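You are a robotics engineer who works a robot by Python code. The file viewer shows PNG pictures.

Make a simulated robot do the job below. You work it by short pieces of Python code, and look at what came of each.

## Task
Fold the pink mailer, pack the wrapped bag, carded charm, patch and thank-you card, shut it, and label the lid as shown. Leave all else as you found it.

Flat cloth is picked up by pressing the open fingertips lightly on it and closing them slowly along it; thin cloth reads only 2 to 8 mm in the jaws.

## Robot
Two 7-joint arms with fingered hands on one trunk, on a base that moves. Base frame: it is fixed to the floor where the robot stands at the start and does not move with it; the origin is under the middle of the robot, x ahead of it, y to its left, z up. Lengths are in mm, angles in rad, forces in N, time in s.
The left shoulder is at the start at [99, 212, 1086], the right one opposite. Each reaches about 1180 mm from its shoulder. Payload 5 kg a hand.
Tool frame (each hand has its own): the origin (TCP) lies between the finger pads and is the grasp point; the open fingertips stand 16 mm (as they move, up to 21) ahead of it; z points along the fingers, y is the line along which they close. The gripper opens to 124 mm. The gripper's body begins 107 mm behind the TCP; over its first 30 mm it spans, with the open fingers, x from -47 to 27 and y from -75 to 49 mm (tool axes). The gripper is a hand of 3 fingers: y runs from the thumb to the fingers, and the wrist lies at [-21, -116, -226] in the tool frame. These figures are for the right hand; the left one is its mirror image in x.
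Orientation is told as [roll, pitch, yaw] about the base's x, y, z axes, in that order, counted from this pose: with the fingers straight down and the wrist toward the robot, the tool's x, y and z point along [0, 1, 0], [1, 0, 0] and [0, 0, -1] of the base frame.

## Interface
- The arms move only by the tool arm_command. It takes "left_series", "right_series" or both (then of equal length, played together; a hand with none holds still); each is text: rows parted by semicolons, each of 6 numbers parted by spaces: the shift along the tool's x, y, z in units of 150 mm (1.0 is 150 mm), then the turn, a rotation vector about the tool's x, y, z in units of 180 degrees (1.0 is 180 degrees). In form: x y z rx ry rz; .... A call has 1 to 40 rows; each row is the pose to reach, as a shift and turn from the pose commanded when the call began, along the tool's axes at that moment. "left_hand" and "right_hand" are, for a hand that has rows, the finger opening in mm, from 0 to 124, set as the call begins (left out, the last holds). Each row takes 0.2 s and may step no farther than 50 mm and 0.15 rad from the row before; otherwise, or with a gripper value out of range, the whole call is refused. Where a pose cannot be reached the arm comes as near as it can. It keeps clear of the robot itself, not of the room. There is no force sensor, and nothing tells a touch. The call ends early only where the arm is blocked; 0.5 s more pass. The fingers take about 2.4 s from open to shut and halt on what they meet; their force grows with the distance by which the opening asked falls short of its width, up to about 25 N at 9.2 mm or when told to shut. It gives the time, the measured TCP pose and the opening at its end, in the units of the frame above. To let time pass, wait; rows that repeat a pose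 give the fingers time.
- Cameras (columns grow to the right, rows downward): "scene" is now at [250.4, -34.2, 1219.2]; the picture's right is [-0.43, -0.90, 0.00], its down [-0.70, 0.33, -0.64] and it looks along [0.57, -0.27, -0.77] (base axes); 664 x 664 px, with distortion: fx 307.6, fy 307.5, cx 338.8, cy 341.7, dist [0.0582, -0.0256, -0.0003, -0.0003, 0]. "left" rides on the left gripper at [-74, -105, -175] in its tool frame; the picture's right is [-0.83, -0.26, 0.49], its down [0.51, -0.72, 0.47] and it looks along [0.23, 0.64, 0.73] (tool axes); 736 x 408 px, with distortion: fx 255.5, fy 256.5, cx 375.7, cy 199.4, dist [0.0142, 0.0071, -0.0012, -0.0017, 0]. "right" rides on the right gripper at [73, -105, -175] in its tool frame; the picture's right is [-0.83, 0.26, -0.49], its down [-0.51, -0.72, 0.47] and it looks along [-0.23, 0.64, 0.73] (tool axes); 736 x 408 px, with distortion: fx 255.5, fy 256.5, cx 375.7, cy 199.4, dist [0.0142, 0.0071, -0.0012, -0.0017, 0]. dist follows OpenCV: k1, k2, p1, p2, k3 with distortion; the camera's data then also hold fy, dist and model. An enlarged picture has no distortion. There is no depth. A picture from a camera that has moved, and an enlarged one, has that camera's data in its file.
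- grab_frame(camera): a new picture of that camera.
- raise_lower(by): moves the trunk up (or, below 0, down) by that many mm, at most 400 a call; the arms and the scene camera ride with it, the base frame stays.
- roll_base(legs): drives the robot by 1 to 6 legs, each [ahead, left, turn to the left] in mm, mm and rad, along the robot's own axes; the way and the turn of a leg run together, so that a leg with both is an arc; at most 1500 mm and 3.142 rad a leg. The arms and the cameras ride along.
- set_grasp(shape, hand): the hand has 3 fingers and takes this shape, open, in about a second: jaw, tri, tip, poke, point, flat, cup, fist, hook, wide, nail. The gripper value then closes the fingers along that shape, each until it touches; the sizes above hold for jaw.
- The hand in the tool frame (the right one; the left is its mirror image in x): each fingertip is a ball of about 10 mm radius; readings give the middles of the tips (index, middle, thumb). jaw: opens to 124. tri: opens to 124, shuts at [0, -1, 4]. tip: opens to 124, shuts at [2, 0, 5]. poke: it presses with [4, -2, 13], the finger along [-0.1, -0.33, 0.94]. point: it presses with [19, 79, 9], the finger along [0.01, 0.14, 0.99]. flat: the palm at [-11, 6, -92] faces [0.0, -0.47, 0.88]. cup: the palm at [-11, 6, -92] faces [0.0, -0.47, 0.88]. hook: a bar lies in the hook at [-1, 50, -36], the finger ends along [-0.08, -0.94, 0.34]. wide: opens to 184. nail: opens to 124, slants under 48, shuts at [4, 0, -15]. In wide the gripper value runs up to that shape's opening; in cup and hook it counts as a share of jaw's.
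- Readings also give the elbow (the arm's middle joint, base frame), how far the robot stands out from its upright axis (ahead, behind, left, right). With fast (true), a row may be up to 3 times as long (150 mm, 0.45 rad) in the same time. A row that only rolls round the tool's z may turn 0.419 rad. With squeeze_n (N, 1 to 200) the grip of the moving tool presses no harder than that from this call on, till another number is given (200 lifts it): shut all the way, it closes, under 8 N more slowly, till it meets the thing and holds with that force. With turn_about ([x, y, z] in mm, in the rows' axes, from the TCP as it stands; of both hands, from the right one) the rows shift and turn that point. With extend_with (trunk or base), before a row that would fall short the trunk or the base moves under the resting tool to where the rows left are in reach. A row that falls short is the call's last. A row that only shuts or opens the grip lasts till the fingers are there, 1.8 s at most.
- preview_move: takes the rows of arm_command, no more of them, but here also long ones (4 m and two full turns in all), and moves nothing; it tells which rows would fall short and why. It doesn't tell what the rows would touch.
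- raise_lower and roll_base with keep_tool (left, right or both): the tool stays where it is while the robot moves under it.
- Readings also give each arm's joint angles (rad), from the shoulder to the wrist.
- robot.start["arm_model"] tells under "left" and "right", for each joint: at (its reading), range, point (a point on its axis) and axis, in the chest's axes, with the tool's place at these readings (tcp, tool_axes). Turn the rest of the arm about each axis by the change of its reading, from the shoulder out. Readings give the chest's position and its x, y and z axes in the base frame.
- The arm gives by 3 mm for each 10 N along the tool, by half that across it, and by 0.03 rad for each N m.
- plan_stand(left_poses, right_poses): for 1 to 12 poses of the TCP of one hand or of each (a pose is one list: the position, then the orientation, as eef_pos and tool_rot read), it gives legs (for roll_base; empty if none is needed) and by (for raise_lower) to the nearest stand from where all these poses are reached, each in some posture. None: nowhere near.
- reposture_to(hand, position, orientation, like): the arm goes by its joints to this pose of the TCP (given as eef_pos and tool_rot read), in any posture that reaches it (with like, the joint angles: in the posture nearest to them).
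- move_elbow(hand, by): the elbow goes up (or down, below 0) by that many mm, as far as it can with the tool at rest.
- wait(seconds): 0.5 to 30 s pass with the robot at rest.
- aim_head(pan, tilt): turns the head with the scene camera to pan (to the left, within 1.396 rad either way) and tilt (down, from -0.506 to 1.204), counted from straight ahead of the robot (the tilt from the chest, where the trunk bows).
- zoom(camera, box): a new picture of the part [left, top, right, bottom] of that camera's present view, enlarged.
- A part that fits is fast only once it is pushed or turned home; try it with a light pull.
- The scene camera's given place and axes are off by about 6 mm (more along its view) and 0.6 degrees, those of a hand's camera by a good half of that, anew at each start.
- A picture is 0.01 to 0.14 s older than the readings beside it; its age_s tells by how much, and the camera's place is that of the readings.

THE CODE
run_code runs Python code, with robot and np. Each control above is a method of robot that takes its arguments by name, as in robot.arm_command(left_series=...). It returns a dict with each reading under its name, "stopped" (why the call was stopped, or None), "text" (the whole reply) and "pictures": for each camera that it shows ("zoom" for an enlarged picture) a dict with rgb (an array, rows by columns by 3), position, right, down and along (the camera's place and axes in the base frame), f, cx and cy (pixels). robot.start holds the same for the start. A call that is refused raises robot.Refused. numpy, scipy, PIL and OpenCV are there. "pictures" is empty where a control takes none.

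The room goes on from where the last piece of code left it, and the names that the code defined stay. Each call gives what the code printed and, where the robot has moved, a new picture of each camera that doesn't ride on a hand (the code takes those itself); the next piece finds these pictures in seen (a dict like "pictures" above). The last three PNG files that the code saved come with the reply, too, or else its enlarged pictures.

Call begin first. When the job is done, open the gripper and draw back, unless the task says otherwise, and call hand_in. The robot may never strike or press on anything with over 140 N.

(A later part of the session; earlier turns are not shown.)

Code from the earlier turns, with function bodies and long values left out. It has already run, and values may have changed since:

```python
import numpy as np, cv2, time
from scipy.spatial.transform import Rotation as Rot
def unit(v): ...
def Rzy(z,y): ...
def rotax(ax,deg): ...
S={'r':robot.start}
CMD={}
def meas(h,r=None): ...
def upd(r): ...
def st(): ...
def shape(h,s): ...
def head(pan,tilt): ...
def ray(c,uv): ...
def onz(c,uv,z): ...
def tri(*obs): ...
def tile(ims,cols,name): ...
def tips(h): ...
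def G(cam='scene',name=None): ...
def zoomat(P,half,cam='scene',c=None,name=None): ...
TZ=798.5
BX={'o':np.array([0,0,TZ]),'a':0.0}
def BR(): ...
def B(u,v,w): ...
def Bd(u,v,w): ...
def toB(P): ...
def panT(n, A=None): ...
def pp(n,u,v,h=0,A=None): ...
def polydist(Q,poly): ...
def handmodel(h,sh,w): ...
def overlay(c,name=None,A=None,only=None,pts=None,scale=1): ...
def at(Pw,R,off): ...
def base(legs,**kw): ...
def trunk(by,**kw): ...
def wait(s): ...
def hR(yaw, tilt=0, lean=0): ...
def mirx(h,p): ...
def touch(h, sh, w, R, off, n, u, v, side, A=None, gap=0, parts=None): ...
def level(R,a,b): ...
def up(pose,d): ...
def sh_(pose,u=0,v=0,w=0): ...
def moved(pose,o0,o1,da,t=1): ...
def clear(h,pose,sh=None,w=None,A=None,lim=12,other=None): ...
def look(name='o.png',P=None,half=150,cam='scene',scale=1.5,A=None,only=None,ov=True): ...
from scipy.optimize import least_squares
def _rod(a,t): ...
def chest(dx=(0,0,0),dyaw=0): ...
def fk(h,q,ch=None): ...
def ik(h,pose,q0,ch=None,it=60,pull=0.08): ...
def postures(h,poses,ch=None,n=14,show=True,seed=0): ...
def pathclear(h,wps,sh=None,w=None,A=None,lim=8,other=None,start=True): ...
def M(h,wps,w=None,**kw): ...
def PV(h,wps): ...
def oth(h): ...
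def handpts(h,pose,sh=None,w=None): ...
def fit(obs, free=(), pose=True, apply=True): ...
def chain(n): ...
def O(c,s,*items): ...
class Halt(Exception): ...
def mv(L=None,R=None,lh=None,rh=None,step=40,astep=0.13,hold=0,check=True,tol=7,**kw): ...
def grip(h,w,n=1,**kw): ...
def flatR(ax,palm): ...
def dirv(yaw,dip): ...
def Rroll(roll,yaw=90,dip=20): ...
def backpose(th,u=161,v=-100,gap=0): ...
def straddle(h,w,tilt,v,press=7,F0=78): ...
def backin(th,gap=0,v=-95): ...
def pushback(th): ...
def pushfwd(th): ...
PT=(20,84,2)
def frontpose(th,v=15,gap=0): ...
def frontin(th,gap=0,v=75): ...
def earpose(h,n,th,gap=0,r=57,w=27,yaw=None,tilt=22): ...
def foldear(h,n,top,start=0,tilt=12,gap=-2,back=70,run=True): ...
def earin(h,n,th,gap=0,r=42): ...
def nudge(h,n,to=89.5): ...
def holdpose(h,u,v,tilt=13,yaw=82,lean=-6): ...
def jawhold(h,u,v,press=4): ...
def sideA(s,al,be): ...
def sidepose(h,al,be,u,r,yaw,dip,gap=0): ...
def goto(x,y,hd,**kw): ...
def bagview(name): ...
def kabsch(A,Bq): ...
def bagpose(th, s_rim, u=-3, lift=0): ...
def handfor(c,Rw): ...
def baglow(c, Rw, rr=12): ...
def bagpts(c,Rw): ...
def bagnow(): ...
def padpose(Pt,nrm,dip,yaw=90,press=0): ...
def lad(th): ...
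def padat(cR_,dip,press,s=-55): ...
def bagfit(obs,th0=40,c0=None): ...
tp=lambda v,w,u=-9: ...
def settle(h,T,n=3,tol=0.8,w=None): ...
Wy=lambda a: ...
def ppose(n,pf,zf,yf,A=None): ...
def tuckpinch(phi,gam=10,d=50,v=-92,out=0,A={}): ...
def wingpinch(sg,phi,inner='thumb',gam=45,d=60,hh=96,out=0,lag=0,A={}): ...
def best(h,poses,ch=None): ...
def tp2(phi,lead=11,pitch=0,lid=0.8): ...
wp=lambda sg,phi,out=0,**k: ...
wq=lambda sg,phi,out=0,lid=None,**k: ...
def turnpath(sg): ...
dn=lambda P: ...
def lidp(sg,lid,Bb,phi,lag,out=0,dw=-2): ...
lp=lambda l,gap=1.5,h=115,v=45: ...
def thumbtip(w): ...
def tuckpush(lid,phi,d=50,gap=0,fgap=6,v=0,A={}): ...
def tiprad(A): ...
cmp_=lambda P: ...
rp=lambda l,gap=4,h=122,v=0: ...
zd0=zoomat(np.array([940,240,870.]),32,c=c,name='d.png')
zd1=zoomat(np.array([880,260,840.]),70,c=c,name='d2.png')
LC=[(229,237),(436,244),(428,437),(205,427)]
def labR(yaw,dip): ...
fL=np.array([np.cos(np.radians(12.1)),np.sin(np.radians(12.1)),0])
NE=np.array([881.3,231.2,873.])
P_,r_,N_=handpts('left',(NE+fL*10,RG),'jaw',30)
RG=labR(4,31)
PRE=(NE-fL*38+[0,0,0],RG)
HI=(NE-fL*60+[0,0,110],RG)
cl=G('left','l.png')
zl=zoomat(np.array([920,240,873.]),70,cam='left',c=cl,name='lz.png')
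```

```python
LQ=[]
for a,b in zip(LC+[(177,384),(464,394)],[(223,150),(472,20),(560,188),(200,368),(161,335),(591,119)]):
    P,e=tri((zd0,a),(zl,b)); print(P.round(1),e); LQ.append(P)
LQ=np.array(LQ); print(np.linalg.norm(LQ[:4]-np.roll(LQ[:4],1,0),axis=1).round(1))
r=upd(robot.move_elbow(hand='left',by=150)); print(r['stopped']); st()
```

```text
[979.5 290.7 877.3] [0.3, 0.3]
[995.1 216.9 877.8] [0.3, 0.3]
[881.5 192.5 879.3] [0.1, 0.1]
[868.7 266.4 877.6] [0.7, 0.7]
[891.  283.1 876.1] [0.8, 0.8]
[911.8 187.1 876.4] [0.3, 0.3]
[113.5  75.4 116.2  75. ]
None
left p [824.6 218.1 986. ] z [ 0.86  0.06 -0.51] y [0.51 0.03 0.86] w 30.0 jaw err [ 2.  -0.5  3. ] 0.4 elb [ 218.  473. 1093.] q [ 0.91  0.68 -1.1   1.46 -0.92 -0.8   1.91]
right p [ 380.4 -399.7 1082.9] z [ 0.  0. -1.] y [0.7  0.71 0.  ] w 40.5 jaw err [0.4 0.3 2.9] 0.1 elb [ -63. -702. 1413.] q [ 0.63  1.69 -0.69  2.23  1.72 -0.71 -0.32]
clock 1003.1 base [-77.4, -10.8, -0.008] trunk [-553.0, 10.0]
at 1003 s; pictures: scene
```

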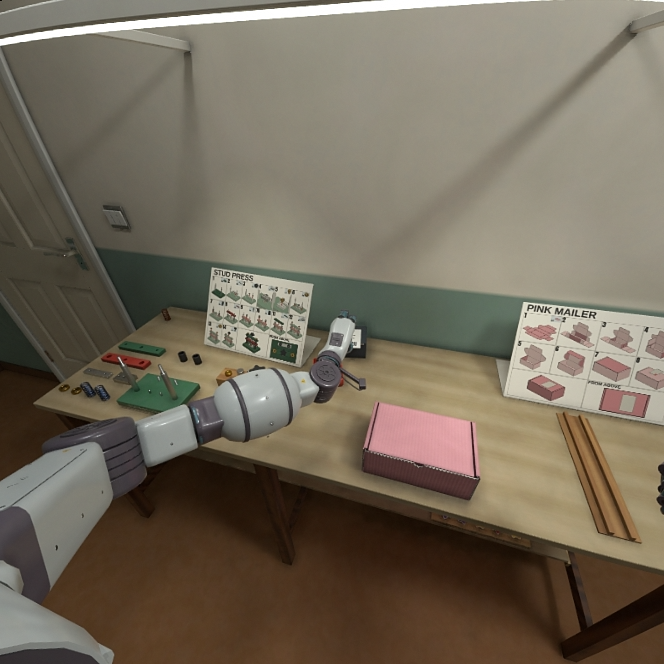

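```python
NE=np.array([875.1,229.5,878.]); fL=unit([987.3-875.1,253.8-229.5,0])
RG=labR(5,25.5); GL=(NE+fL*13.5+[0,0,3.5],RG); PRE=(GL[0]-fL*38,RG)
print(clear('left',PRE,'jaw',26,lim=40))
M('left',[up(PRE,50)],26); st()
M('left',[up(PRE,-1)],step=15); st(); print(tips('left').round(1))
cl=G('left','l.png'); zl=zoomat(NE,70,cam='left',c=cl,name='lz.png')
zs=zoomat(np.array([760,220,870.]),80,name='z.png')
```

```text
{'B': (21.3, 'cam'), 'lid': (38.4, 'cam'), 'eBL': (21.3, 'cam'), 'wL': (31.7, 'cam'), 'oL': (18.3, 'cam'), 'sL': (31.5, 'cam'), 'iL': (25.9, 'cam'), 'table': (23.6, 'wrist')}
left p [854.1 226.7 935.4] z [ 0.9   0.08 -0.43] y [0.43 0.03 0.9 ] w 26.5 jaw err [2.9 2.4 3.9] 0.4 elb [ 232.  431. 1068.] q [ 0.9   0.58 -1.12  1.22 -1.21 -0.81  2.18]
right p [ 380.6 -399.7 1083.1] z [ 0.  0. -1.] y [0.7  0.71 0.  ] w 40.5 jaw err [0.6 0.3 3.1] 0.1 elb [ -63. -702. 1413.] q [ 0.63  1.7  -0.69  2.23  1.72 -0.71 -0.32]
clock 1004.6 base [-77.4, -10.8, -0.008] trunk [-553.0, 10.0]
left p [851.8 226.4 881.6] z [ 0.9   0.08 -0.43] y [0.43 0.03 0.9 ] w 26.5 jaw err [0.6 2.1 1.1] 0.4 elb [ 235.  408. 1062.] q [ 0.89  0.52 -1.16  1.08 -1.31 -0.84  2.32]
right p [ 380.5 -399.6 1083.1] z [ 0.  0. -1.] y [0.7  0.71 0.  ] w 40.5 jaw err [0.5 0.4 3.1] 0.1 elb [ -63. -702. 1413.] q [ 0.63  1.69 -0.69  2.22  1.72 -0.71 -0.32]
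clock 1006.5 base [-77.4, -10.9, -0.008] trunk [-553.0, 10.0]
[[866.8 219.6 899.9]
 [864.9 243.1 900.7]
 [844.3 226.4 858.9]]
at 1006 s; pictures: scene, l.png, lz.png, z.png
```

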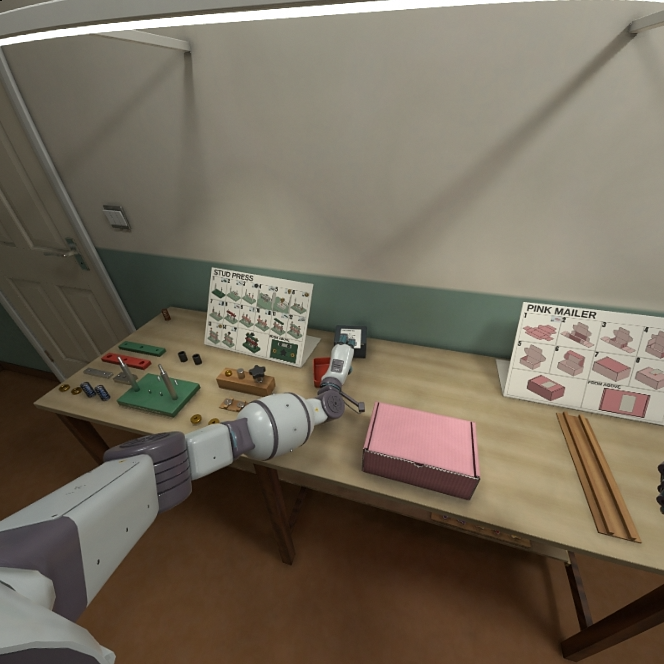

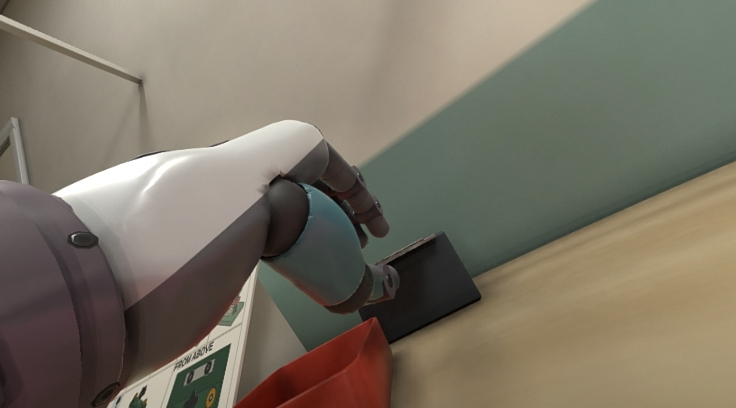

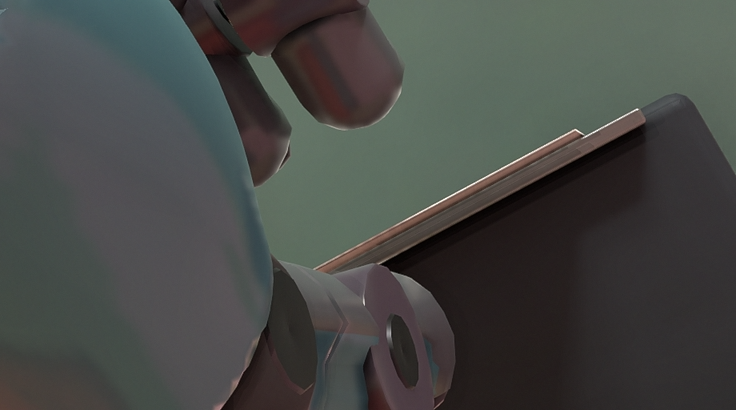

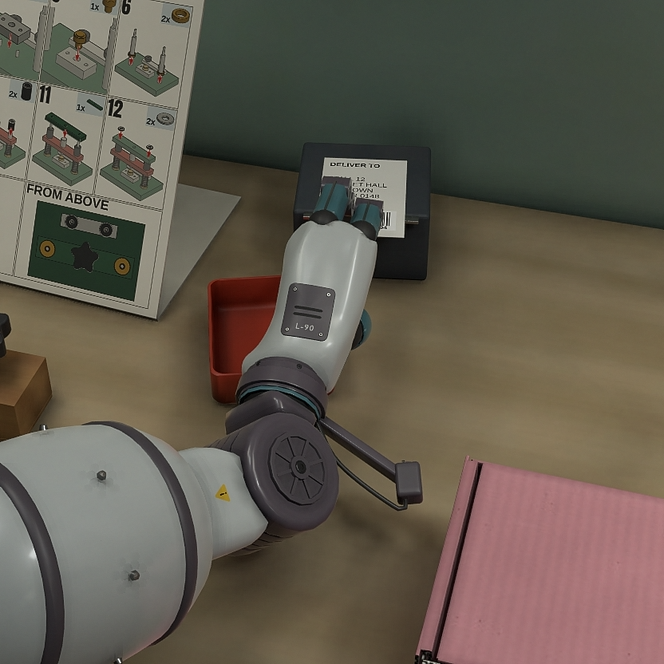

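```python
M('left',[(GL[0]+np.array([0,-3,-1.5]),RG)],step=10,hold=1); print((meas('left')[0]-GL[0]).round(1), ((tips('left')-NE)@np.array([fL,[-fL[1],fL[0],0],[0,0,1]]).T).round(1))
cl=G('left'); z1=zoomat(NE+fL*15,60,cam='left',c=cl)
print(grip('left',0,squeeze_n=14)); print((meas('left')[0]-GL[0]).round(1), ((tips('left')-NE)@np.array([fL,[-fL[1],fL[0],0],[0,0,1]]).T).round(1))
cl=G('left'); z2=zoomat(NE+fL*15,60,cam='left',c=cl); tile([z1['rgb'],z2['rgb']],1,'lz.png')
zs=zoomat(np.array([920,240,878.]),35,name='z.png')
```

```text
[-1.  -0.5  2. ] [[ 25.6 -10.1  23.8]
 [ 28.8  13.3  24.6]
 [  5.1   1.3 -17.2]]
2.3
[-1.  -0.4  1.9] [[17.5 -9.3  8.8]
 [20.6 15.2  9.7]
 [10.   0.  -6.7]]
at 1010 s; pictures: scene, lz.png, z.png
```

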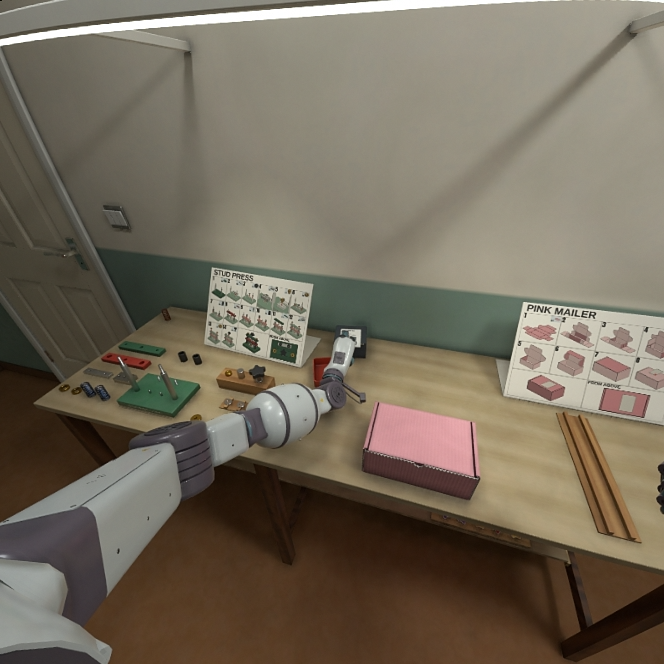

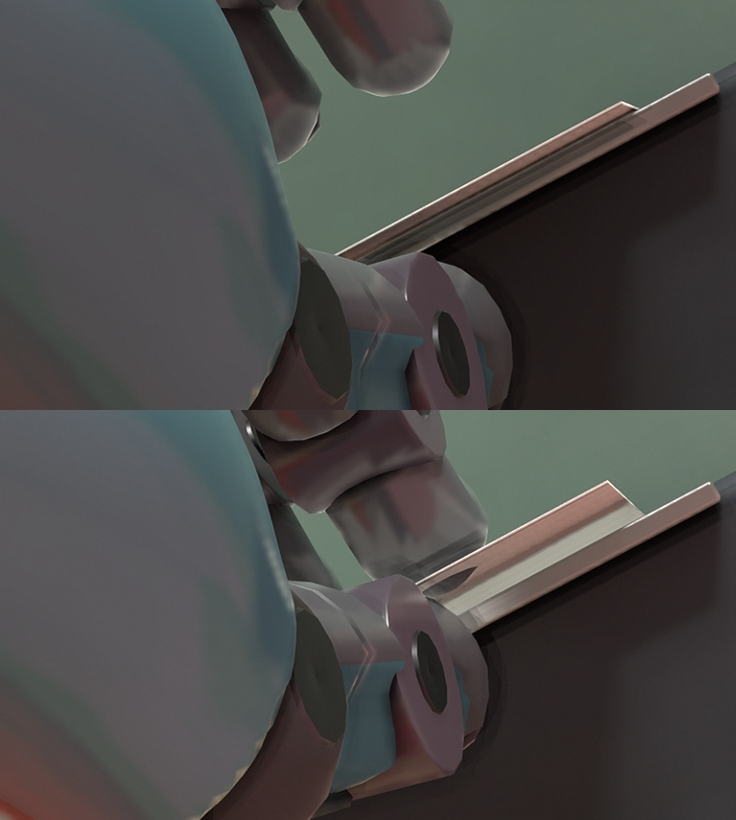

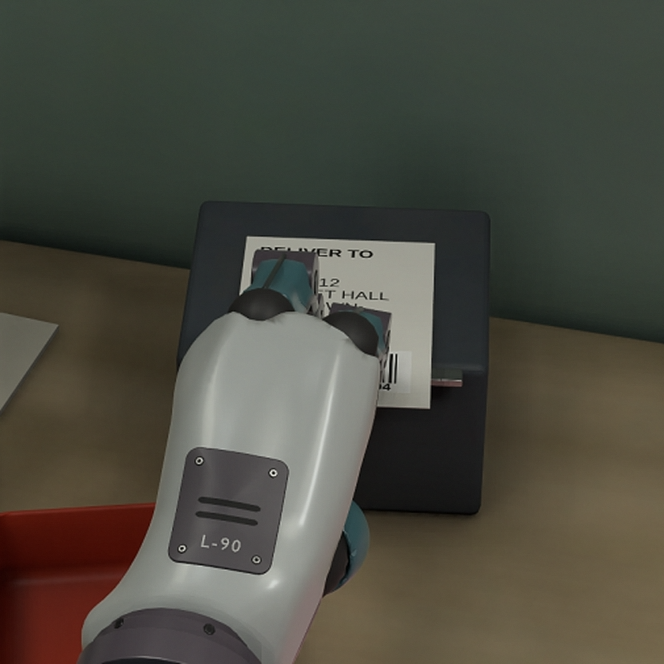

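```python
P0=CMD['left']
M('left',[(P0[0]+np.array([0,0,14]),RG)],step=4,hold=1); print((meas('left')[0]-CMD['left'][0]).round(1),S['r']['left_width'],S['r']['left_fingertips'])
cl=G('left'); z2=zoomat(NE+fL*35+[0,0,8],80,cam='left',c=cl,name='lz.png')
zs=zoomat(np.array([920,240,878.]),35,name='z.png')
```

```text
[-1.   1.9  2.9] 0.7 [[-9.0, 5.7, 4.3], [14.2, 5.6, 4.2], [-0.9, -11.2, 3.2]]
at 1011 s; pictures: scene, lz.png, z.png
```

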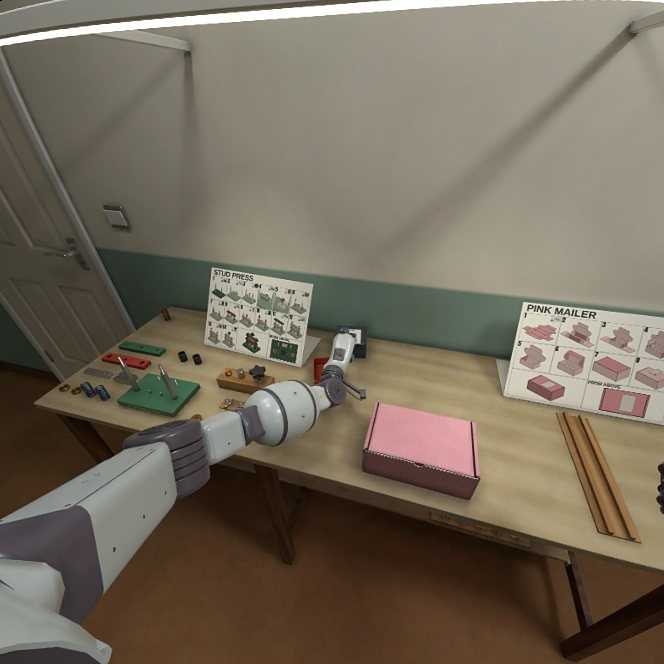

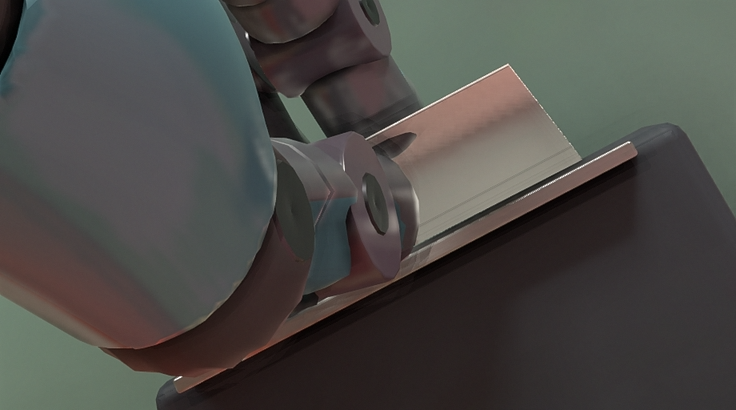

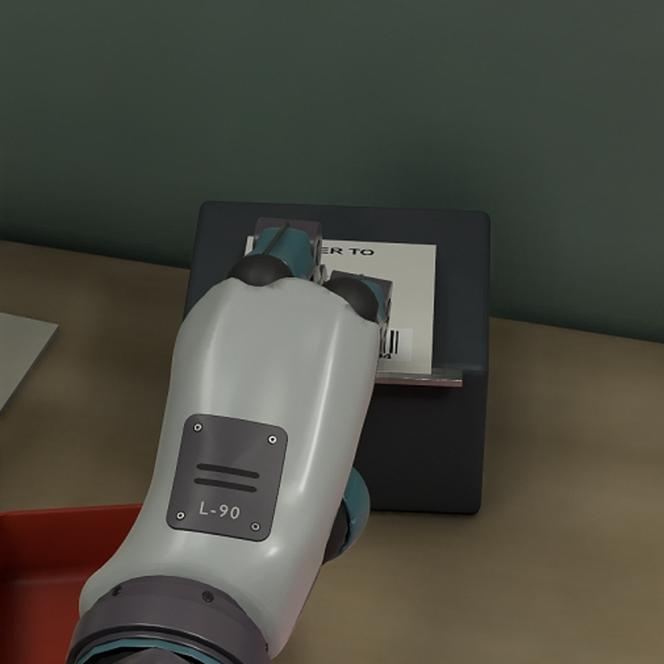

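```python
VR=(np.array([690,-120,985.]),hR(62,0,0))
print(PV('right',[(np.array([560,-300,1060.]),hR(55,0)),VR]),pathclear('right',[(np.array([560,-300,1060.]),hR(55,0)),VR],lim=40,other=oth('left')))
M('right',[(np.array([560,-300,1060.]),hR(55,0)),VR])
cr=G('right','r.png'); a1=zoomat(np.array([925,240,890.]),45,cam='right',c=cr)
M('left',[(P0[0]+np.array([0,0,38])+fL*4,RG)],step=4,hold=1); print((meas('left')[0]-CMD['left'][0]).round(1),S['r']['left_width'])
cr=G('right'); a2=zoomat(np.array([925,240,890.]),45,cam='right',c=cr)
cl=G('left'); z2=zoomat(NE+fL*45+[0,0,20],90,cam='left',c=cl); tile([a1['rgb'],a2['rgb'],z2['rgb']],1,'lz.png')
```

```text
every row is in reach {}
[0.5 3.  2.4] 1.2
at 1016 s; pictures: scene, r.png, lz.png
```

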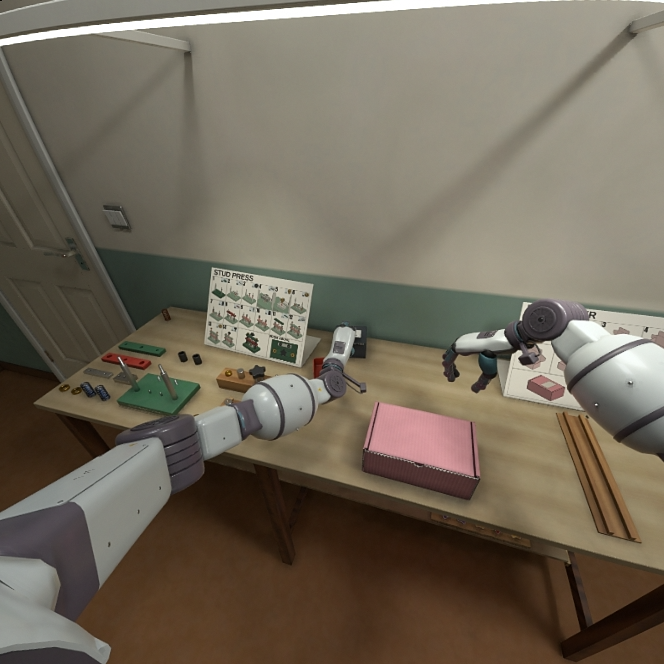

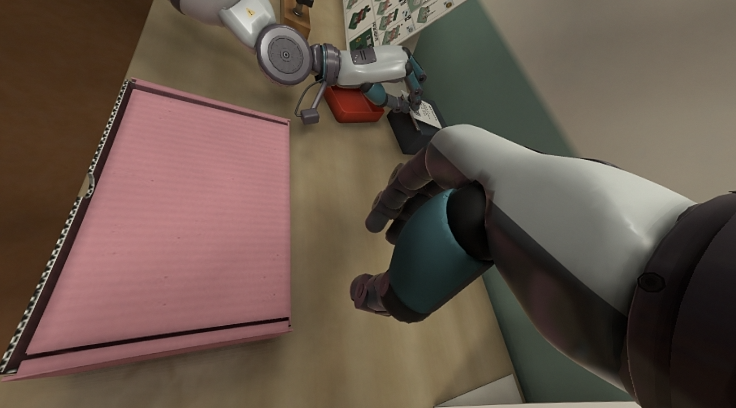

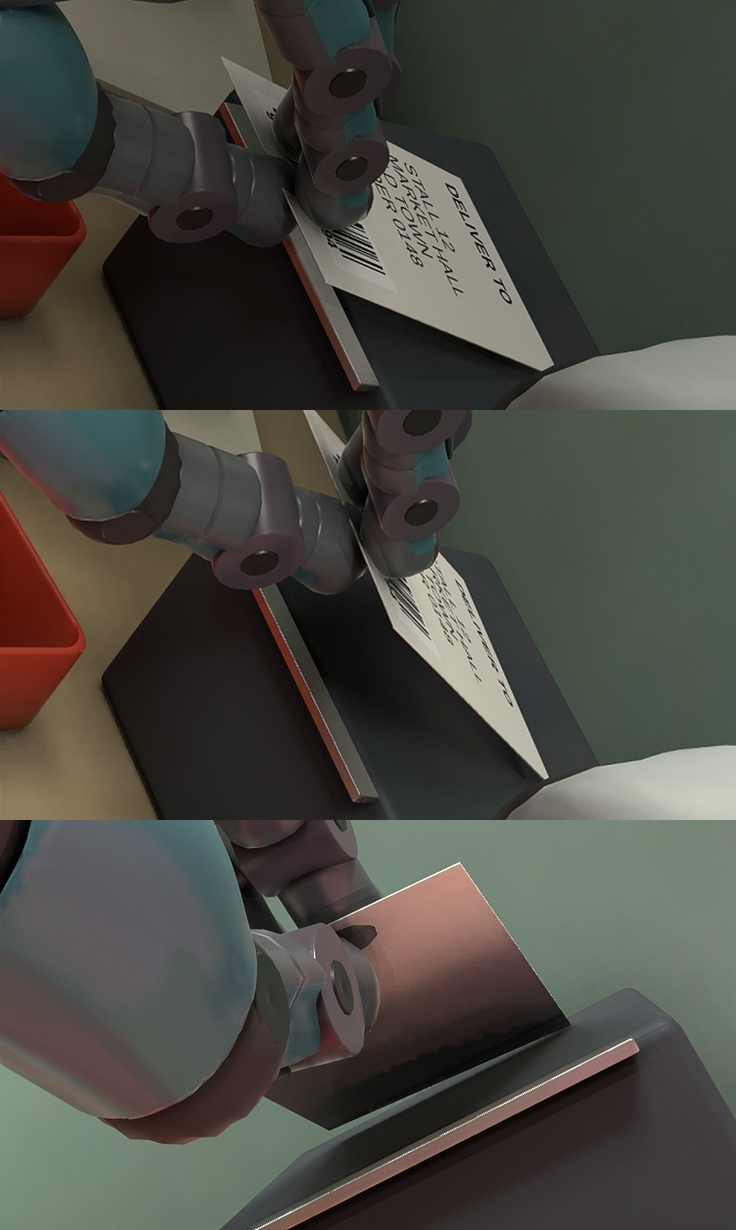

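```python
M('left',[(P0[0]+np.array([-5,0,85]),RG)],step=12)
cr=G('right'); a1=zoomat(np.array([925,240,920.]),60,cam='right',c=cr,name='a.png')
VR2=(np.array([560,-300,1010.]),hR(75,0,0))
M('right',[VR2])
W1=(np.array([720,150,1040.]),labR(3,24)); W2=(B(-45,-20,215),labR(0,22))
print(pathclear('left',[W1,W2],lim=40,other=oth('right')),PV('left',[W1,W2]))
```

```text
{} every row is in reach
at 1019 s; pictures: scene, a.png
```

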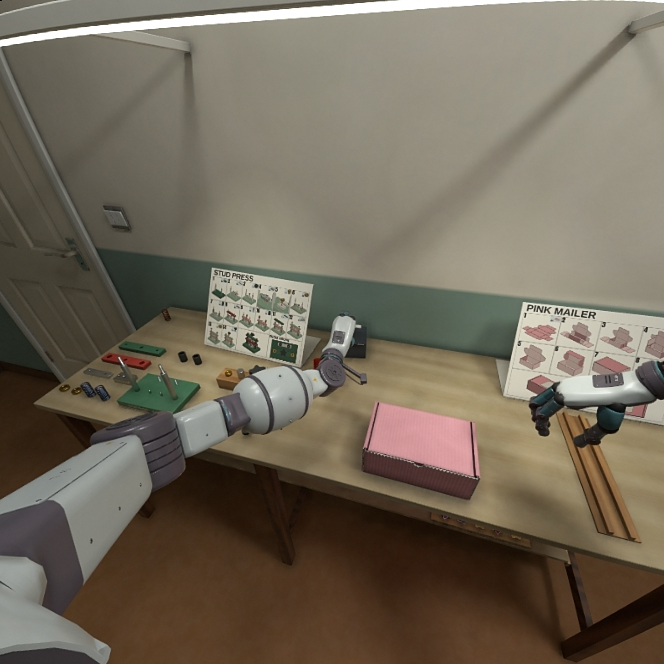

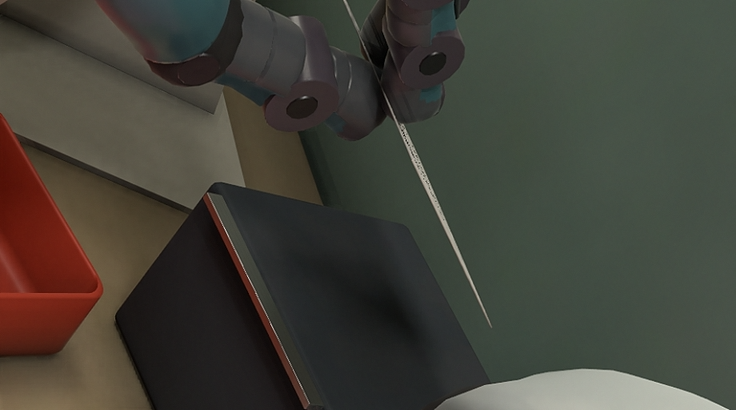

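```python
head(0,0.9)
zb=look('o.png',B(0,0,90),62)
cr=G('right'); zq=zoomat(B(0,0,90),140,cam='right',c=cr); overlay(zq,'r.png',scale=1.5,only=['lid','F','sR','sL','floor'])
```

```text
at 1020 s; pictures: scene, o.png, r.png
```

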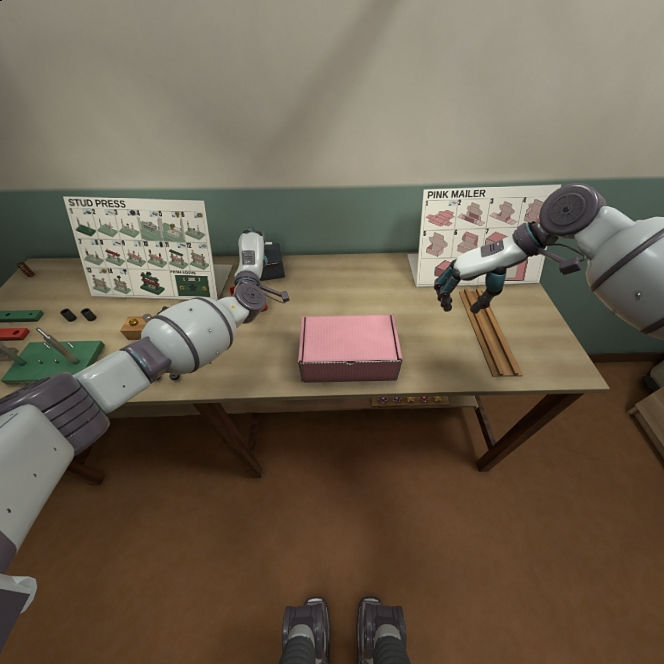

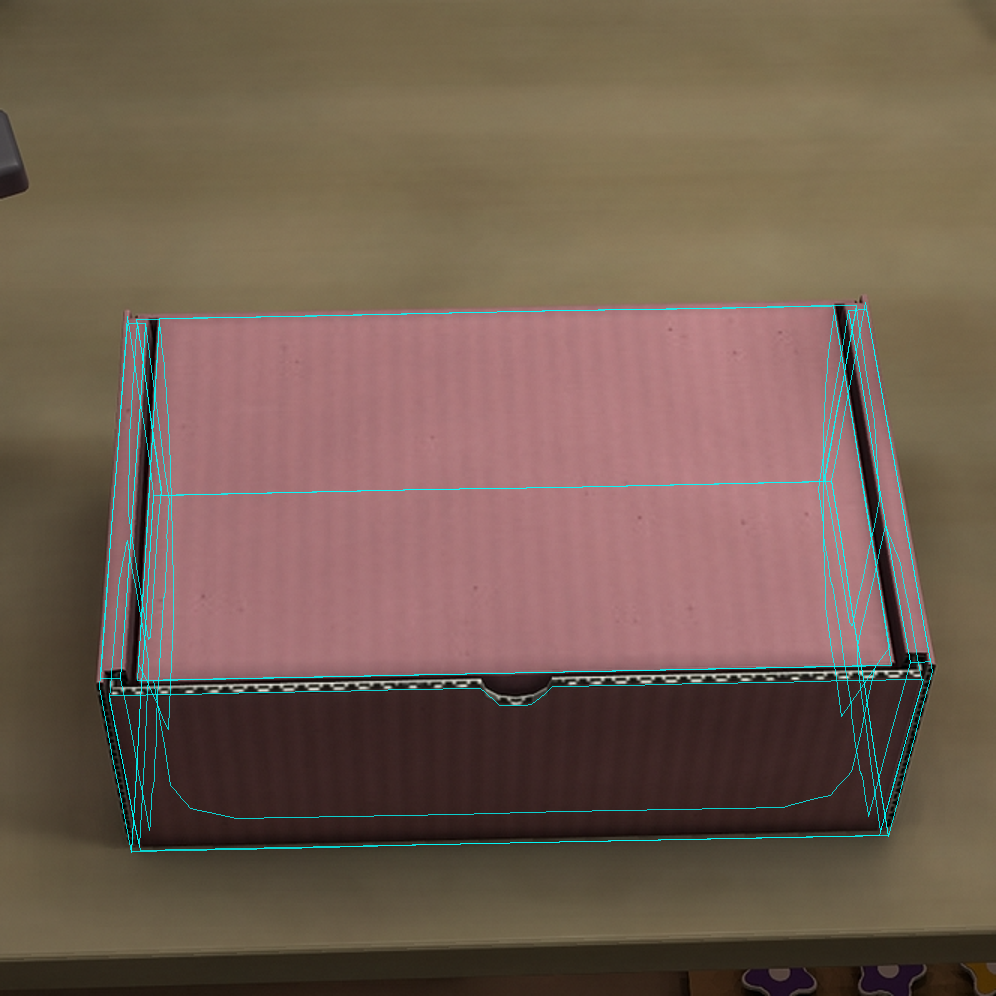

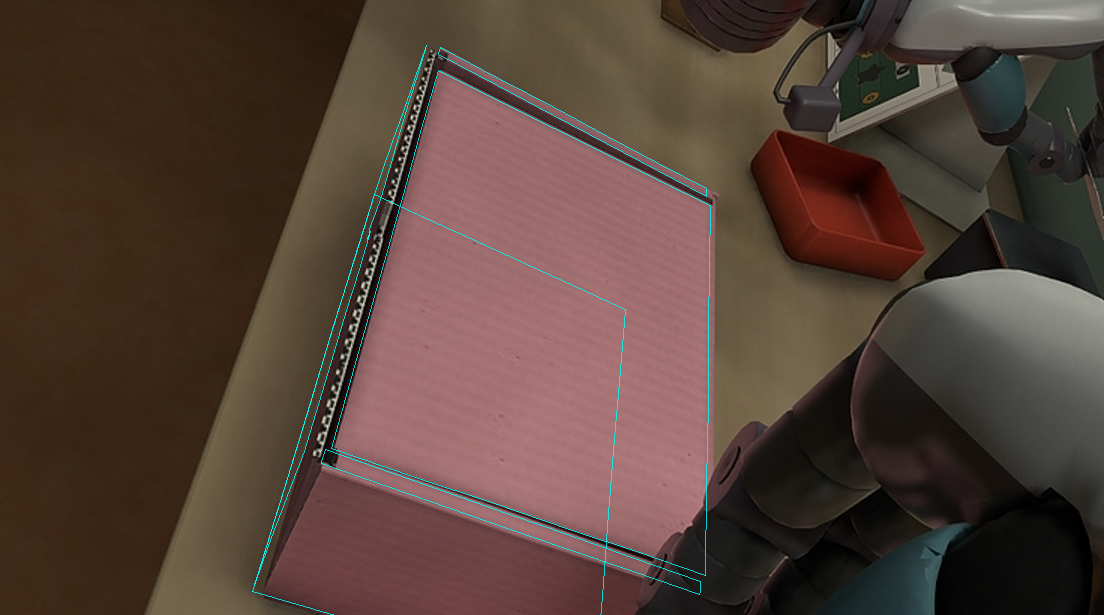

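```python
BX['o']=BX['o']+Bd(1,0,0)
W2=(B(-35,-20,200),labR(-6,22))
M('left',[W1,W2],step=30); st()
Pl=meas('left')[0]+meas('left')[1][:,2]*45
zs=zoomat(Pl,55,name='z.png')
cr=G('right'); zq=zoomat(Pl,90,cam='right',c=cr); cl=G('left'); zl=zoomat(Pl,90,cam='left',c=cl); tile([zq['rgb'],zl['rgb']],1,'r.png')
```

```text
left p [ 527.9  -56.9 1001.1] z [ 0.92 -0.09 -0.37] y [ 0.37 -0.04  0.93] w 0.0 jaw err [0.3 1.5 2.6] 0.4 elb [143. 410. 995.] q [ 0.64  0.54 -1.3   1.99 -1.24 -1.21  1.64]
right p [ 559.1 -298.5 1013.3] z [ 0. -0. -1.] y [ 0.25  0.97 -0.  ] w 40.5 jaw err [-0.9  1.5  3.3] 0.2 elb [ 156. -602. 1178.] q [ 0.94  0.96 -0.75  1.71  1.62 -1.29 -0.82]
clock 1024.2 base [-77.4, -10.9, -0.008] trunk [-553.0, 10.0]
at 1024 s; pictures: scene, z.png, r.png
```

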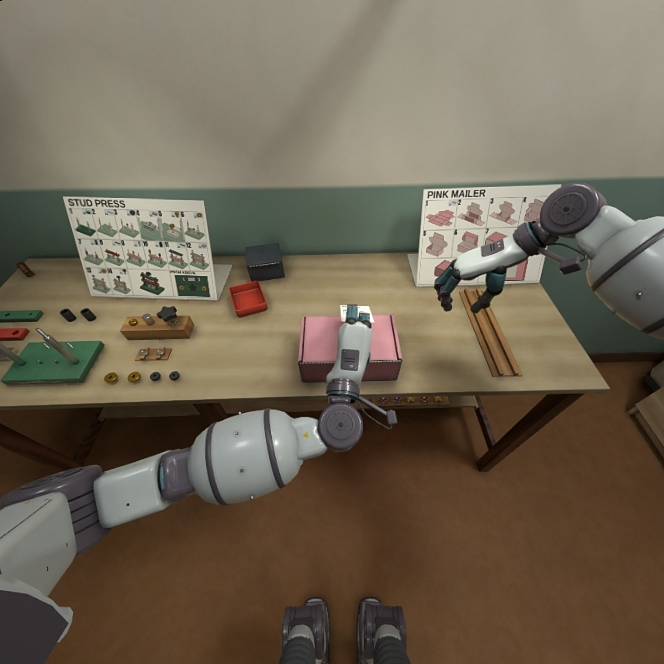

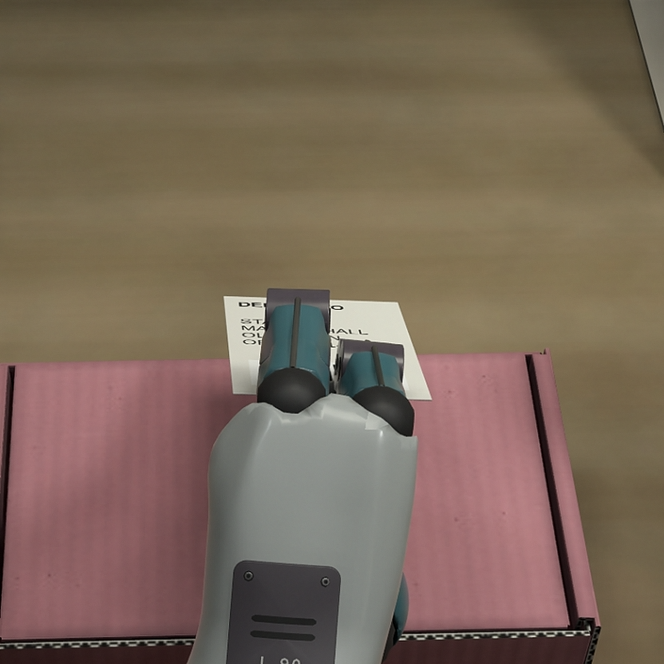

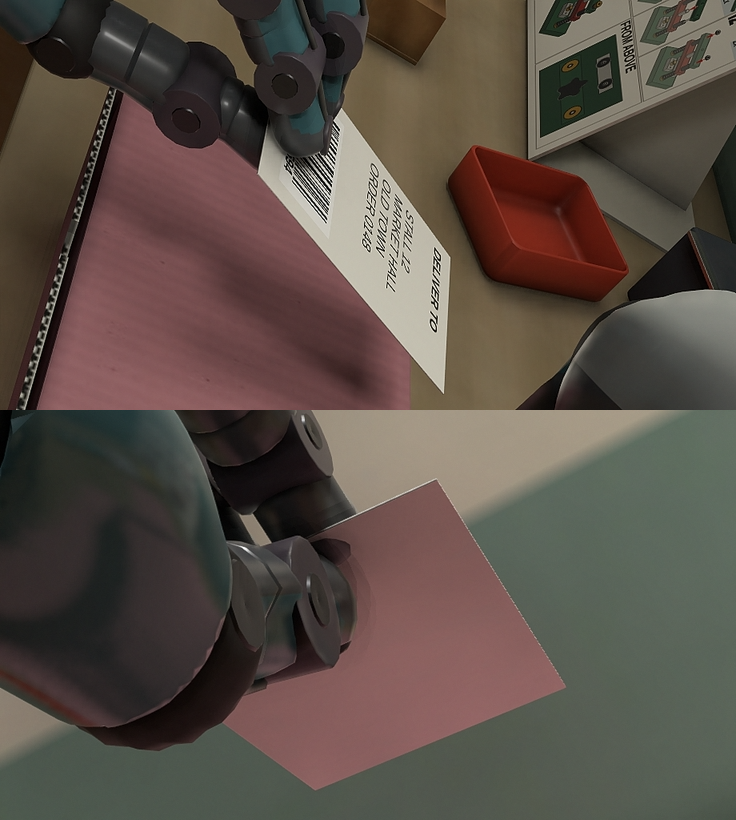

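```python
LM=np.array([(57.5,37.7,0),(57.5,-37.7,0),(-57.5,-37.7,0),(-57.5,37.7,0)])
def labfit(obs,c0,R0_):
    def pose(x): return c0+x[:3],Rot.from_rotvec(x[3:]/60).as_matrix()@R0_
    def f(x):
        c,R=pose(x); e=[]
        for cam,k,uv in obs:
            o,d=ray(cam,uv); q=c+R@LM[k]-o; e.append(q-d*(q@d))
        return np.concatenate(e)
    r=least_squares(f,np.zeros(6)); print('res',np.linalg.norm(r.fun.reshape(-1,3),axis=1).round(1)); return pose(r.x)
cL,RL=labfit([(zs,0,(224,296)),(zs,1,(398,302)),(zs,2,(432,400)),(zs,3,(233,393)),(zq,0,(450,256)),(zq,1,(443,393)),(zq,2,(258,174)),(zl,2,(437,70)),(zl,1,(565,277)),(zl,0,(315,379))],Pl,rotax([0,1,0],22))
print(toB(cL+LM@RL.T).round(1), Rot.from_matrix(BR().T@RL).as_euler('ZYX',degrees=True).round(1))
p,R=meas('left'); LinH=(R.T@(cL-p),R.T@RL); print(LinH[0].round(1))
def lidtop(u): return toB(pp('lid',174.5+(78-u),0,-1.4))[2]
print(lidtop(58.5),lidtop(1),lidtop(-56))
def labpose(tilt,lift=0,u=58.5,v=-20):
    Rw=BR()@rotax([0,1,0],tilt); c=B(u,v,lidtop(u)+0.4+lift)-Rw@np.array([57.5,0,0]); R=Rw@LinH[1].T; return c-R@LinH[0],R
for t in (16,19,22,26):
    P=labpose(t); print(t,toB(P[0]).round(),P[1][:,2].round(2),(P[0]+P[1]@[21,-116,-226]).round(),clear('left',P,lim=25),clear('left',P,'jaw',14,lim=15))
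```

```text
res [0.7 1.2 0.3 0.5 0.2 0.4 1.5 0.5 0.8 0.9]
[[ 63.9  21.8 154.3]
 [ 63.1 -53.4 149.4]
 [-40.5 -55.5 199.2]
 [-39.7  19.7 204.1]] [ 1.2 25.7  4.1]
[ 6.7 -7.  52.3]
98.83451069224361 97.46386634171074 96.10514063770427
16 [-47. -21. 133.] [ 0.97 -0.11 -0.2 ] [274. -17. 863.] {'F': (-4.1, 'thumb'), 'lid': (1.5, 'thumb'), 'tuck': (1.5, 'thumb')} {'F': (-8.2, 'thumb'), 'lid': (-3.0, 'thumb'), 'tuck': (-3.0, 'thumb')}
19 [-45. -21. 138.] [ 0.96 -0.11 -0.25] [273. -17. 881.] {'F': (3.2, 'thumb'), 'lid': (8.4, 'thumb'), 'tuck': (8.4, 'thumb')} {'F': (-1.0, 'thumb'), 'lid': (3.7, 'thumb'), 'tuck': (3.7, 'thumb')}
22 [-43. -21. 144.] [ 0.95 -0.11 -0.3 ] [272. -17. 899.] {'F': (10.5, 'thumb'), 'lid': (15.3, 'thumb'), 'tuck': (15.3, 'thumb')} {'F': (6.3, 'thumb'), 'lid': (10.5, 'thumb'), 'tuck': (10.6, 'thumb')}
26 [-39. -21. 151.] [ 0.92 -0.11 -0.37] [273. -17. 923.] {'F': (20.2, 'thumb'), 'lid': (24.4, 'thumb'), 'tuck': (24.4, 'thumb')} {}
at 1024 s; pictures: none, as the robot has not moved
```

```python
shape('right','point')
Rp_=hR(85,14,0)
def presspose(u,v,w): return at(B(u,v,w),Rp_,PT)
HOLD=presspose(49,-20,lidtop(58.5)+0.4+9.5*np.tan(np.radians(22))+11/np.cos(np.radians(22)))
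H0=labpose(22,12)
print(clear('right',HOLD,'point',124,lim=15,other=('left',labpose(22),'jaw',14)),PV('right',[sh_(HOLD,0,-60,60),HOLD]),PV('left',[H0]))
M('left',[up(H0,15)],step=20); M('left',[up(H0,-2)],step=8); print(settle('left',H0))
M('right',[sh_(HOLD,5,-90,70)]); st()
p,R=meas('left'); cN,RN=p+R@LinH[0],R@LinH[1]; print(toB(cN+LM@RN.T).round(1))
zs=zoomat(B(0,-20,110),50); cr=G('right'); zq=zoomat(B(10,-20,115),110,cam='right',c=cr); cl=G('left'); zl=zoomat(cN,90,cam='left',c=cl)
TG=np.array([B(u,v,lidtop(u)) for u,v in ((58.5,17.7),(58.5,-57.7),(-56.5,-57.7),(-56.5,17.7))])
pts=np.vstack([cN+LM@RN.T,TG])
overlay(zs,'z.png',only=['lid'],pts=pts); tile([overlay(zq,only=['lid'],pts=pts),overlay(zl,only=['lid'],pts=pts)],1,'r.png')
```

```text
{'lid': (6.5, 'index')} every row is in reach every row is in reach
[-0.3  0.3  0.4]
left p [519.8 -60.2 953.4] z [ 0.95 -0.1  -0.31] y [0.31 0.02 0.95] w 0.0 jaw err [ 1.3 -0.5  1.6] 0.5 elb [131. 397. 976.] q [ 0.6   0.5  -1.33  1.86 -1.41 -1.26  1.83]
right p [ 629.4 -230.   966.2] z [ 0.02  0.24 -0.97] y [0.08 0.97 0.24] w 0.1 point err [-1.6  0.8  1.1] 0.1 elb [ 214. -524. 1125.] q [ 0.96  0.72 -0.72  1.37  1.78 -1.32 -1.2 ]
clock 1030.0 base [-77.4, -10.9, -0.008] trunk [-553.0, 10.0]
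[[ 58.1  17.3 110.4]
 [ 58.7 -58.1 110.2]
 [-47.9 -59.  153.5]
 [-48.4  16.4 153.7]]
at 1030 s; pictures: scene, z.png, r.png
```

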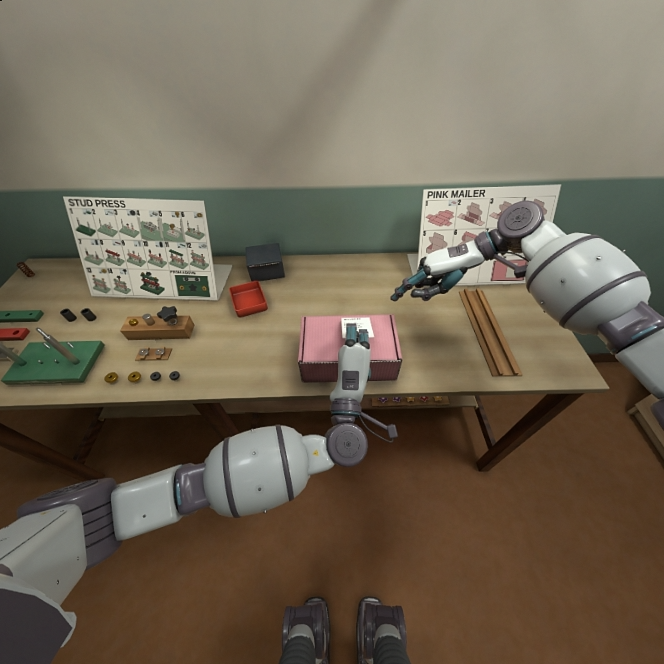

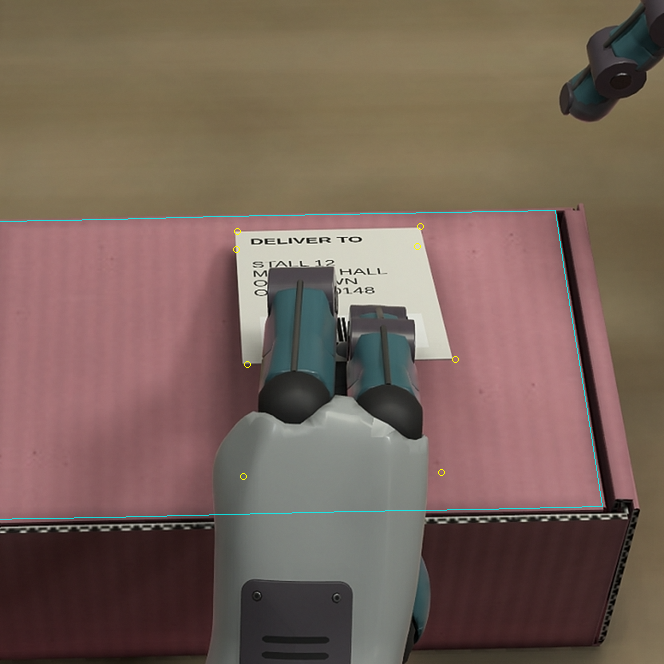

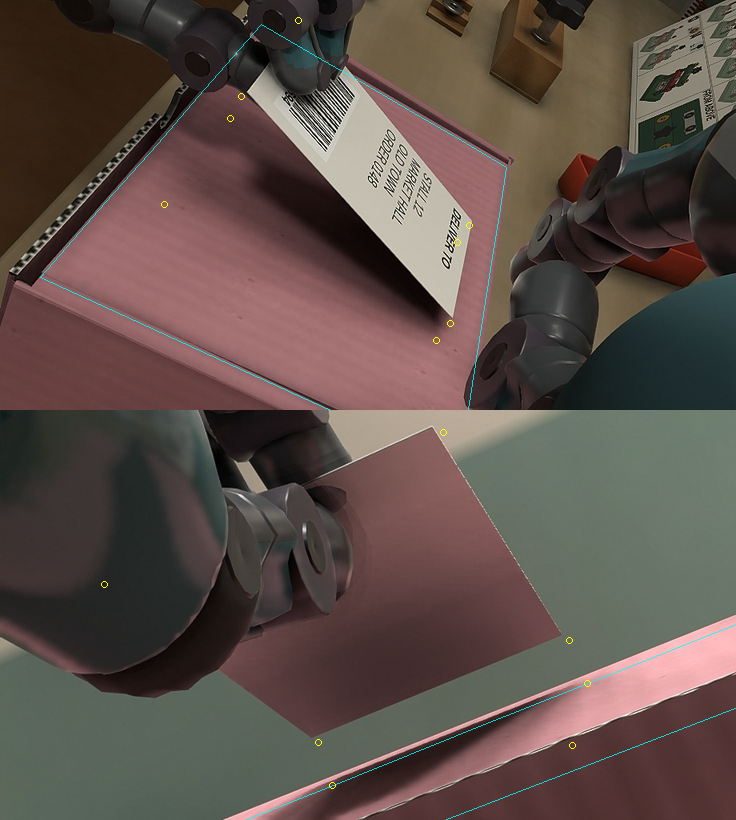

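```python
cL,RL=labfit([(zs,0,(235,231)),(zs,1,(421,228)),(zs,2,(452,359)),(zs,3,(243,363)),(zq,0,(472,219)),(zq,1,(453,318)),(zq,2,(248,91)),(zl,2,(432,17)),(zl,1,(561,225)),(zl,0,(311,328))],cN,RN)
Q=toB(cL+LM@RL.T); print(Q.round(1), Rot.from_matrix(BR().T@RL).as_euler('ZYX',degrees=True).round(1))
far=Q[:2].mean(0); d=np.array([58.5,-20,lidtop(58.5)+0.3])-far; print('shift',d.round(1))
C0=CMD['left']
M('left',[sh_(C0,d[0],d[1],d[2]+5),sh_(C0,*d)],step=3,hold=1); print((meas('left')[0]-p).round(1))
M('right',[up(HOLD,25),up(HOLD,5)],step=15); print(toB(tips('right')[0]).round(1),toB(HOLD[0]+HOLD[1]@PT).round(1))
zs=zoomat(B(0,-20,110),50); cr=G('right'); zq=zoomat(B(20,-20,110),110,cam='right',c=cr); cl=G('left'); zl=zoomat(B(40,-20,105),70,cam='left',c=cl)
overlay(zs,'z.png',only=['lid'],pts=TG); tile([overlay(zq,only=['lid'],pts=TG),overlay(zl,only=['lid'],pts=TG)],1,'r.png')
```

```text
res [0.7 1.7 0.6 0.3 1.1 0.7 1.6 0.1 0.3 0.2]
[[ 57.7  18.5 112.1]
 [ 58.1 -56.9 112. ]
 [-48.4 -57.5 155.4]
 [-48.8  17.9 155.5]] [ 0.3 22.2  0.1]
shift [  0.6  -0.8 -12.9]
[ -0.4   0.3 -13.7]
[ 48.7 -27.9 123.3] [ 49.  -20.  114.9]
at 1034 s; pictures: scene, z.png, r.png
```

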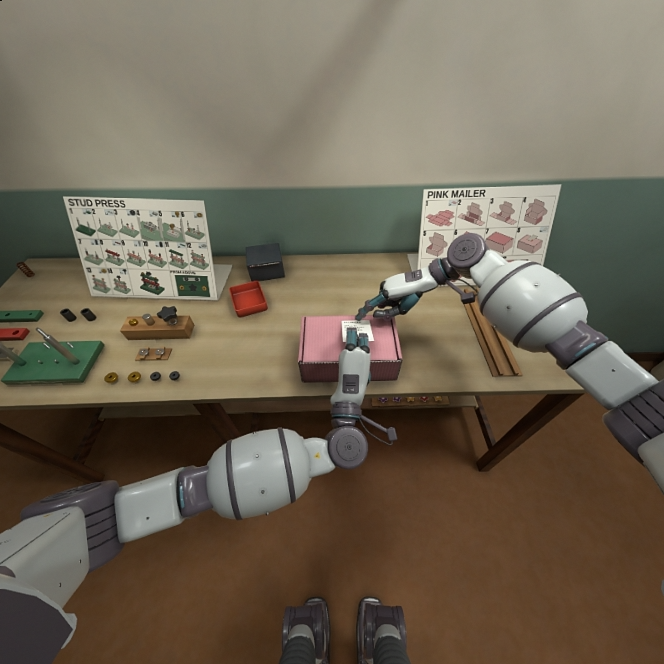

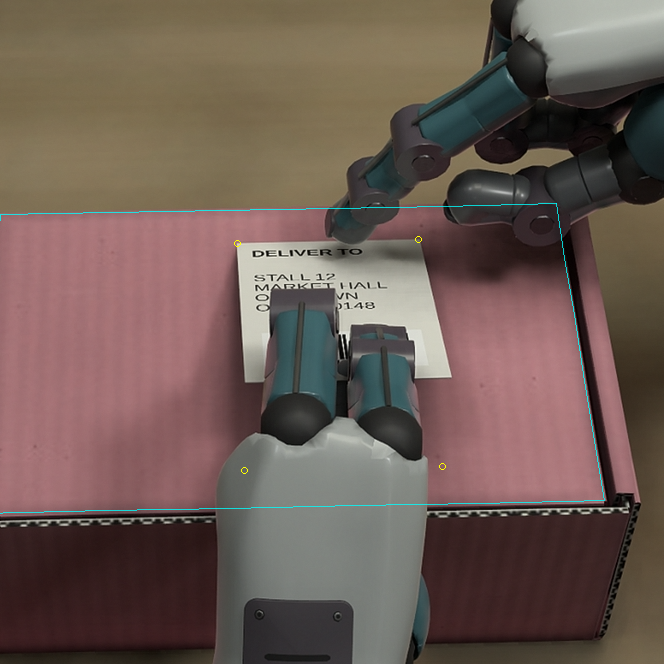

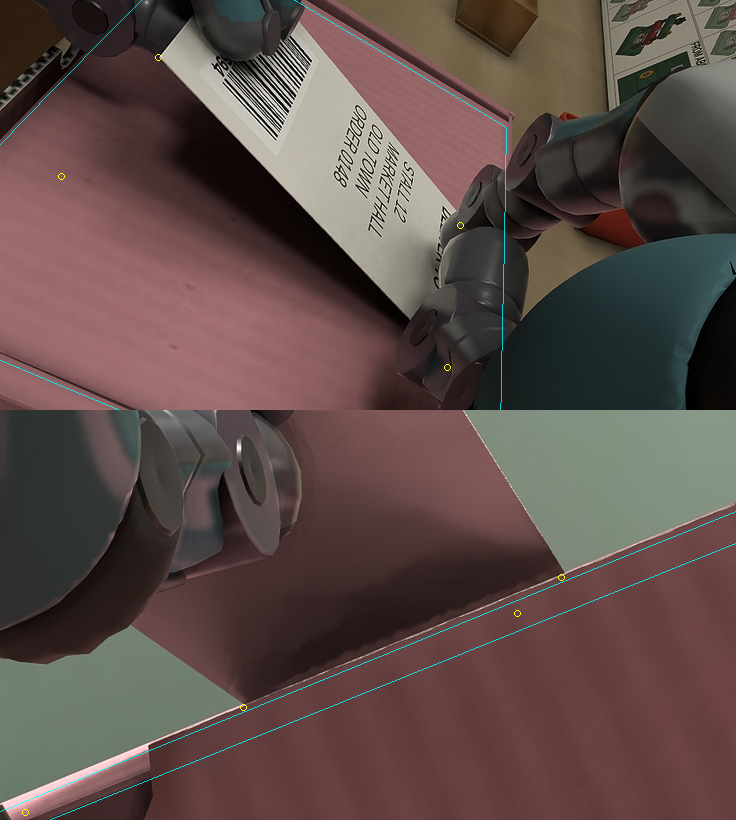

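```python
print(S['r']['right_fingertips'])
R1=sh_(CMD['right'],0,7,0)
for d in (-5,-9,-12):
    M('right',[up(R1,d)],step=4,hold=1); print(d,(meas('right')[0]-CMD['right'][0]).round(1),toB(tips('right')[0]).round(1),S['r']['right_fingertips'][0])
zs0=zoomat(B(0,-20,110),50)
print(grip('left',13)); print(toB(tips('left')).round(1),toB(tips('right')[0]).round(1),clear('left',meas('left'),lim=15))
zs=zoomat(B(0,-20,110),50); tile([overlay(zs0,only=['lid'],pts=TG),overlay(zs,only=['lid'],pts=TG)],2,'z.png')
cr=G('right'); zq=zoomat(B(-5,-20,115),130,cam='right',c=cr); overlay(zq,'r.png',only=['lid'],pts=TG)
```

```text
[[18.1, 77.3, 0.3], [-14.1, -9.2, -70.0], [22.8, 37.5, -31.9]]
-5 [-0.3 -1.4  3.8] [ 50.  -21.4 118.8] [18.1, 77.3, 0.3]
-9 [-2.5  0.6  2.9] [ 47.8 -19.4 114.1] [18.1, 77.3, 0.3]
-12 [-0.2 -0.6  3.4] [ 50.1 -20.7 111.9] [18.1, 77.3, 0.3]
17.0
[[-35.7 -29.9 155.8]
 [-31.6  -6.8 154.8]
 [-46.4 -22.4 122.7]] [ 48.1 -20.4 111.2] {'F': (3.7, 'thumb'), 'lid': (7.6, 'thumb'), 'tuck': (7.9, 'thumb')}
at 1038 s; pictures: scene, z.png, r.png
```

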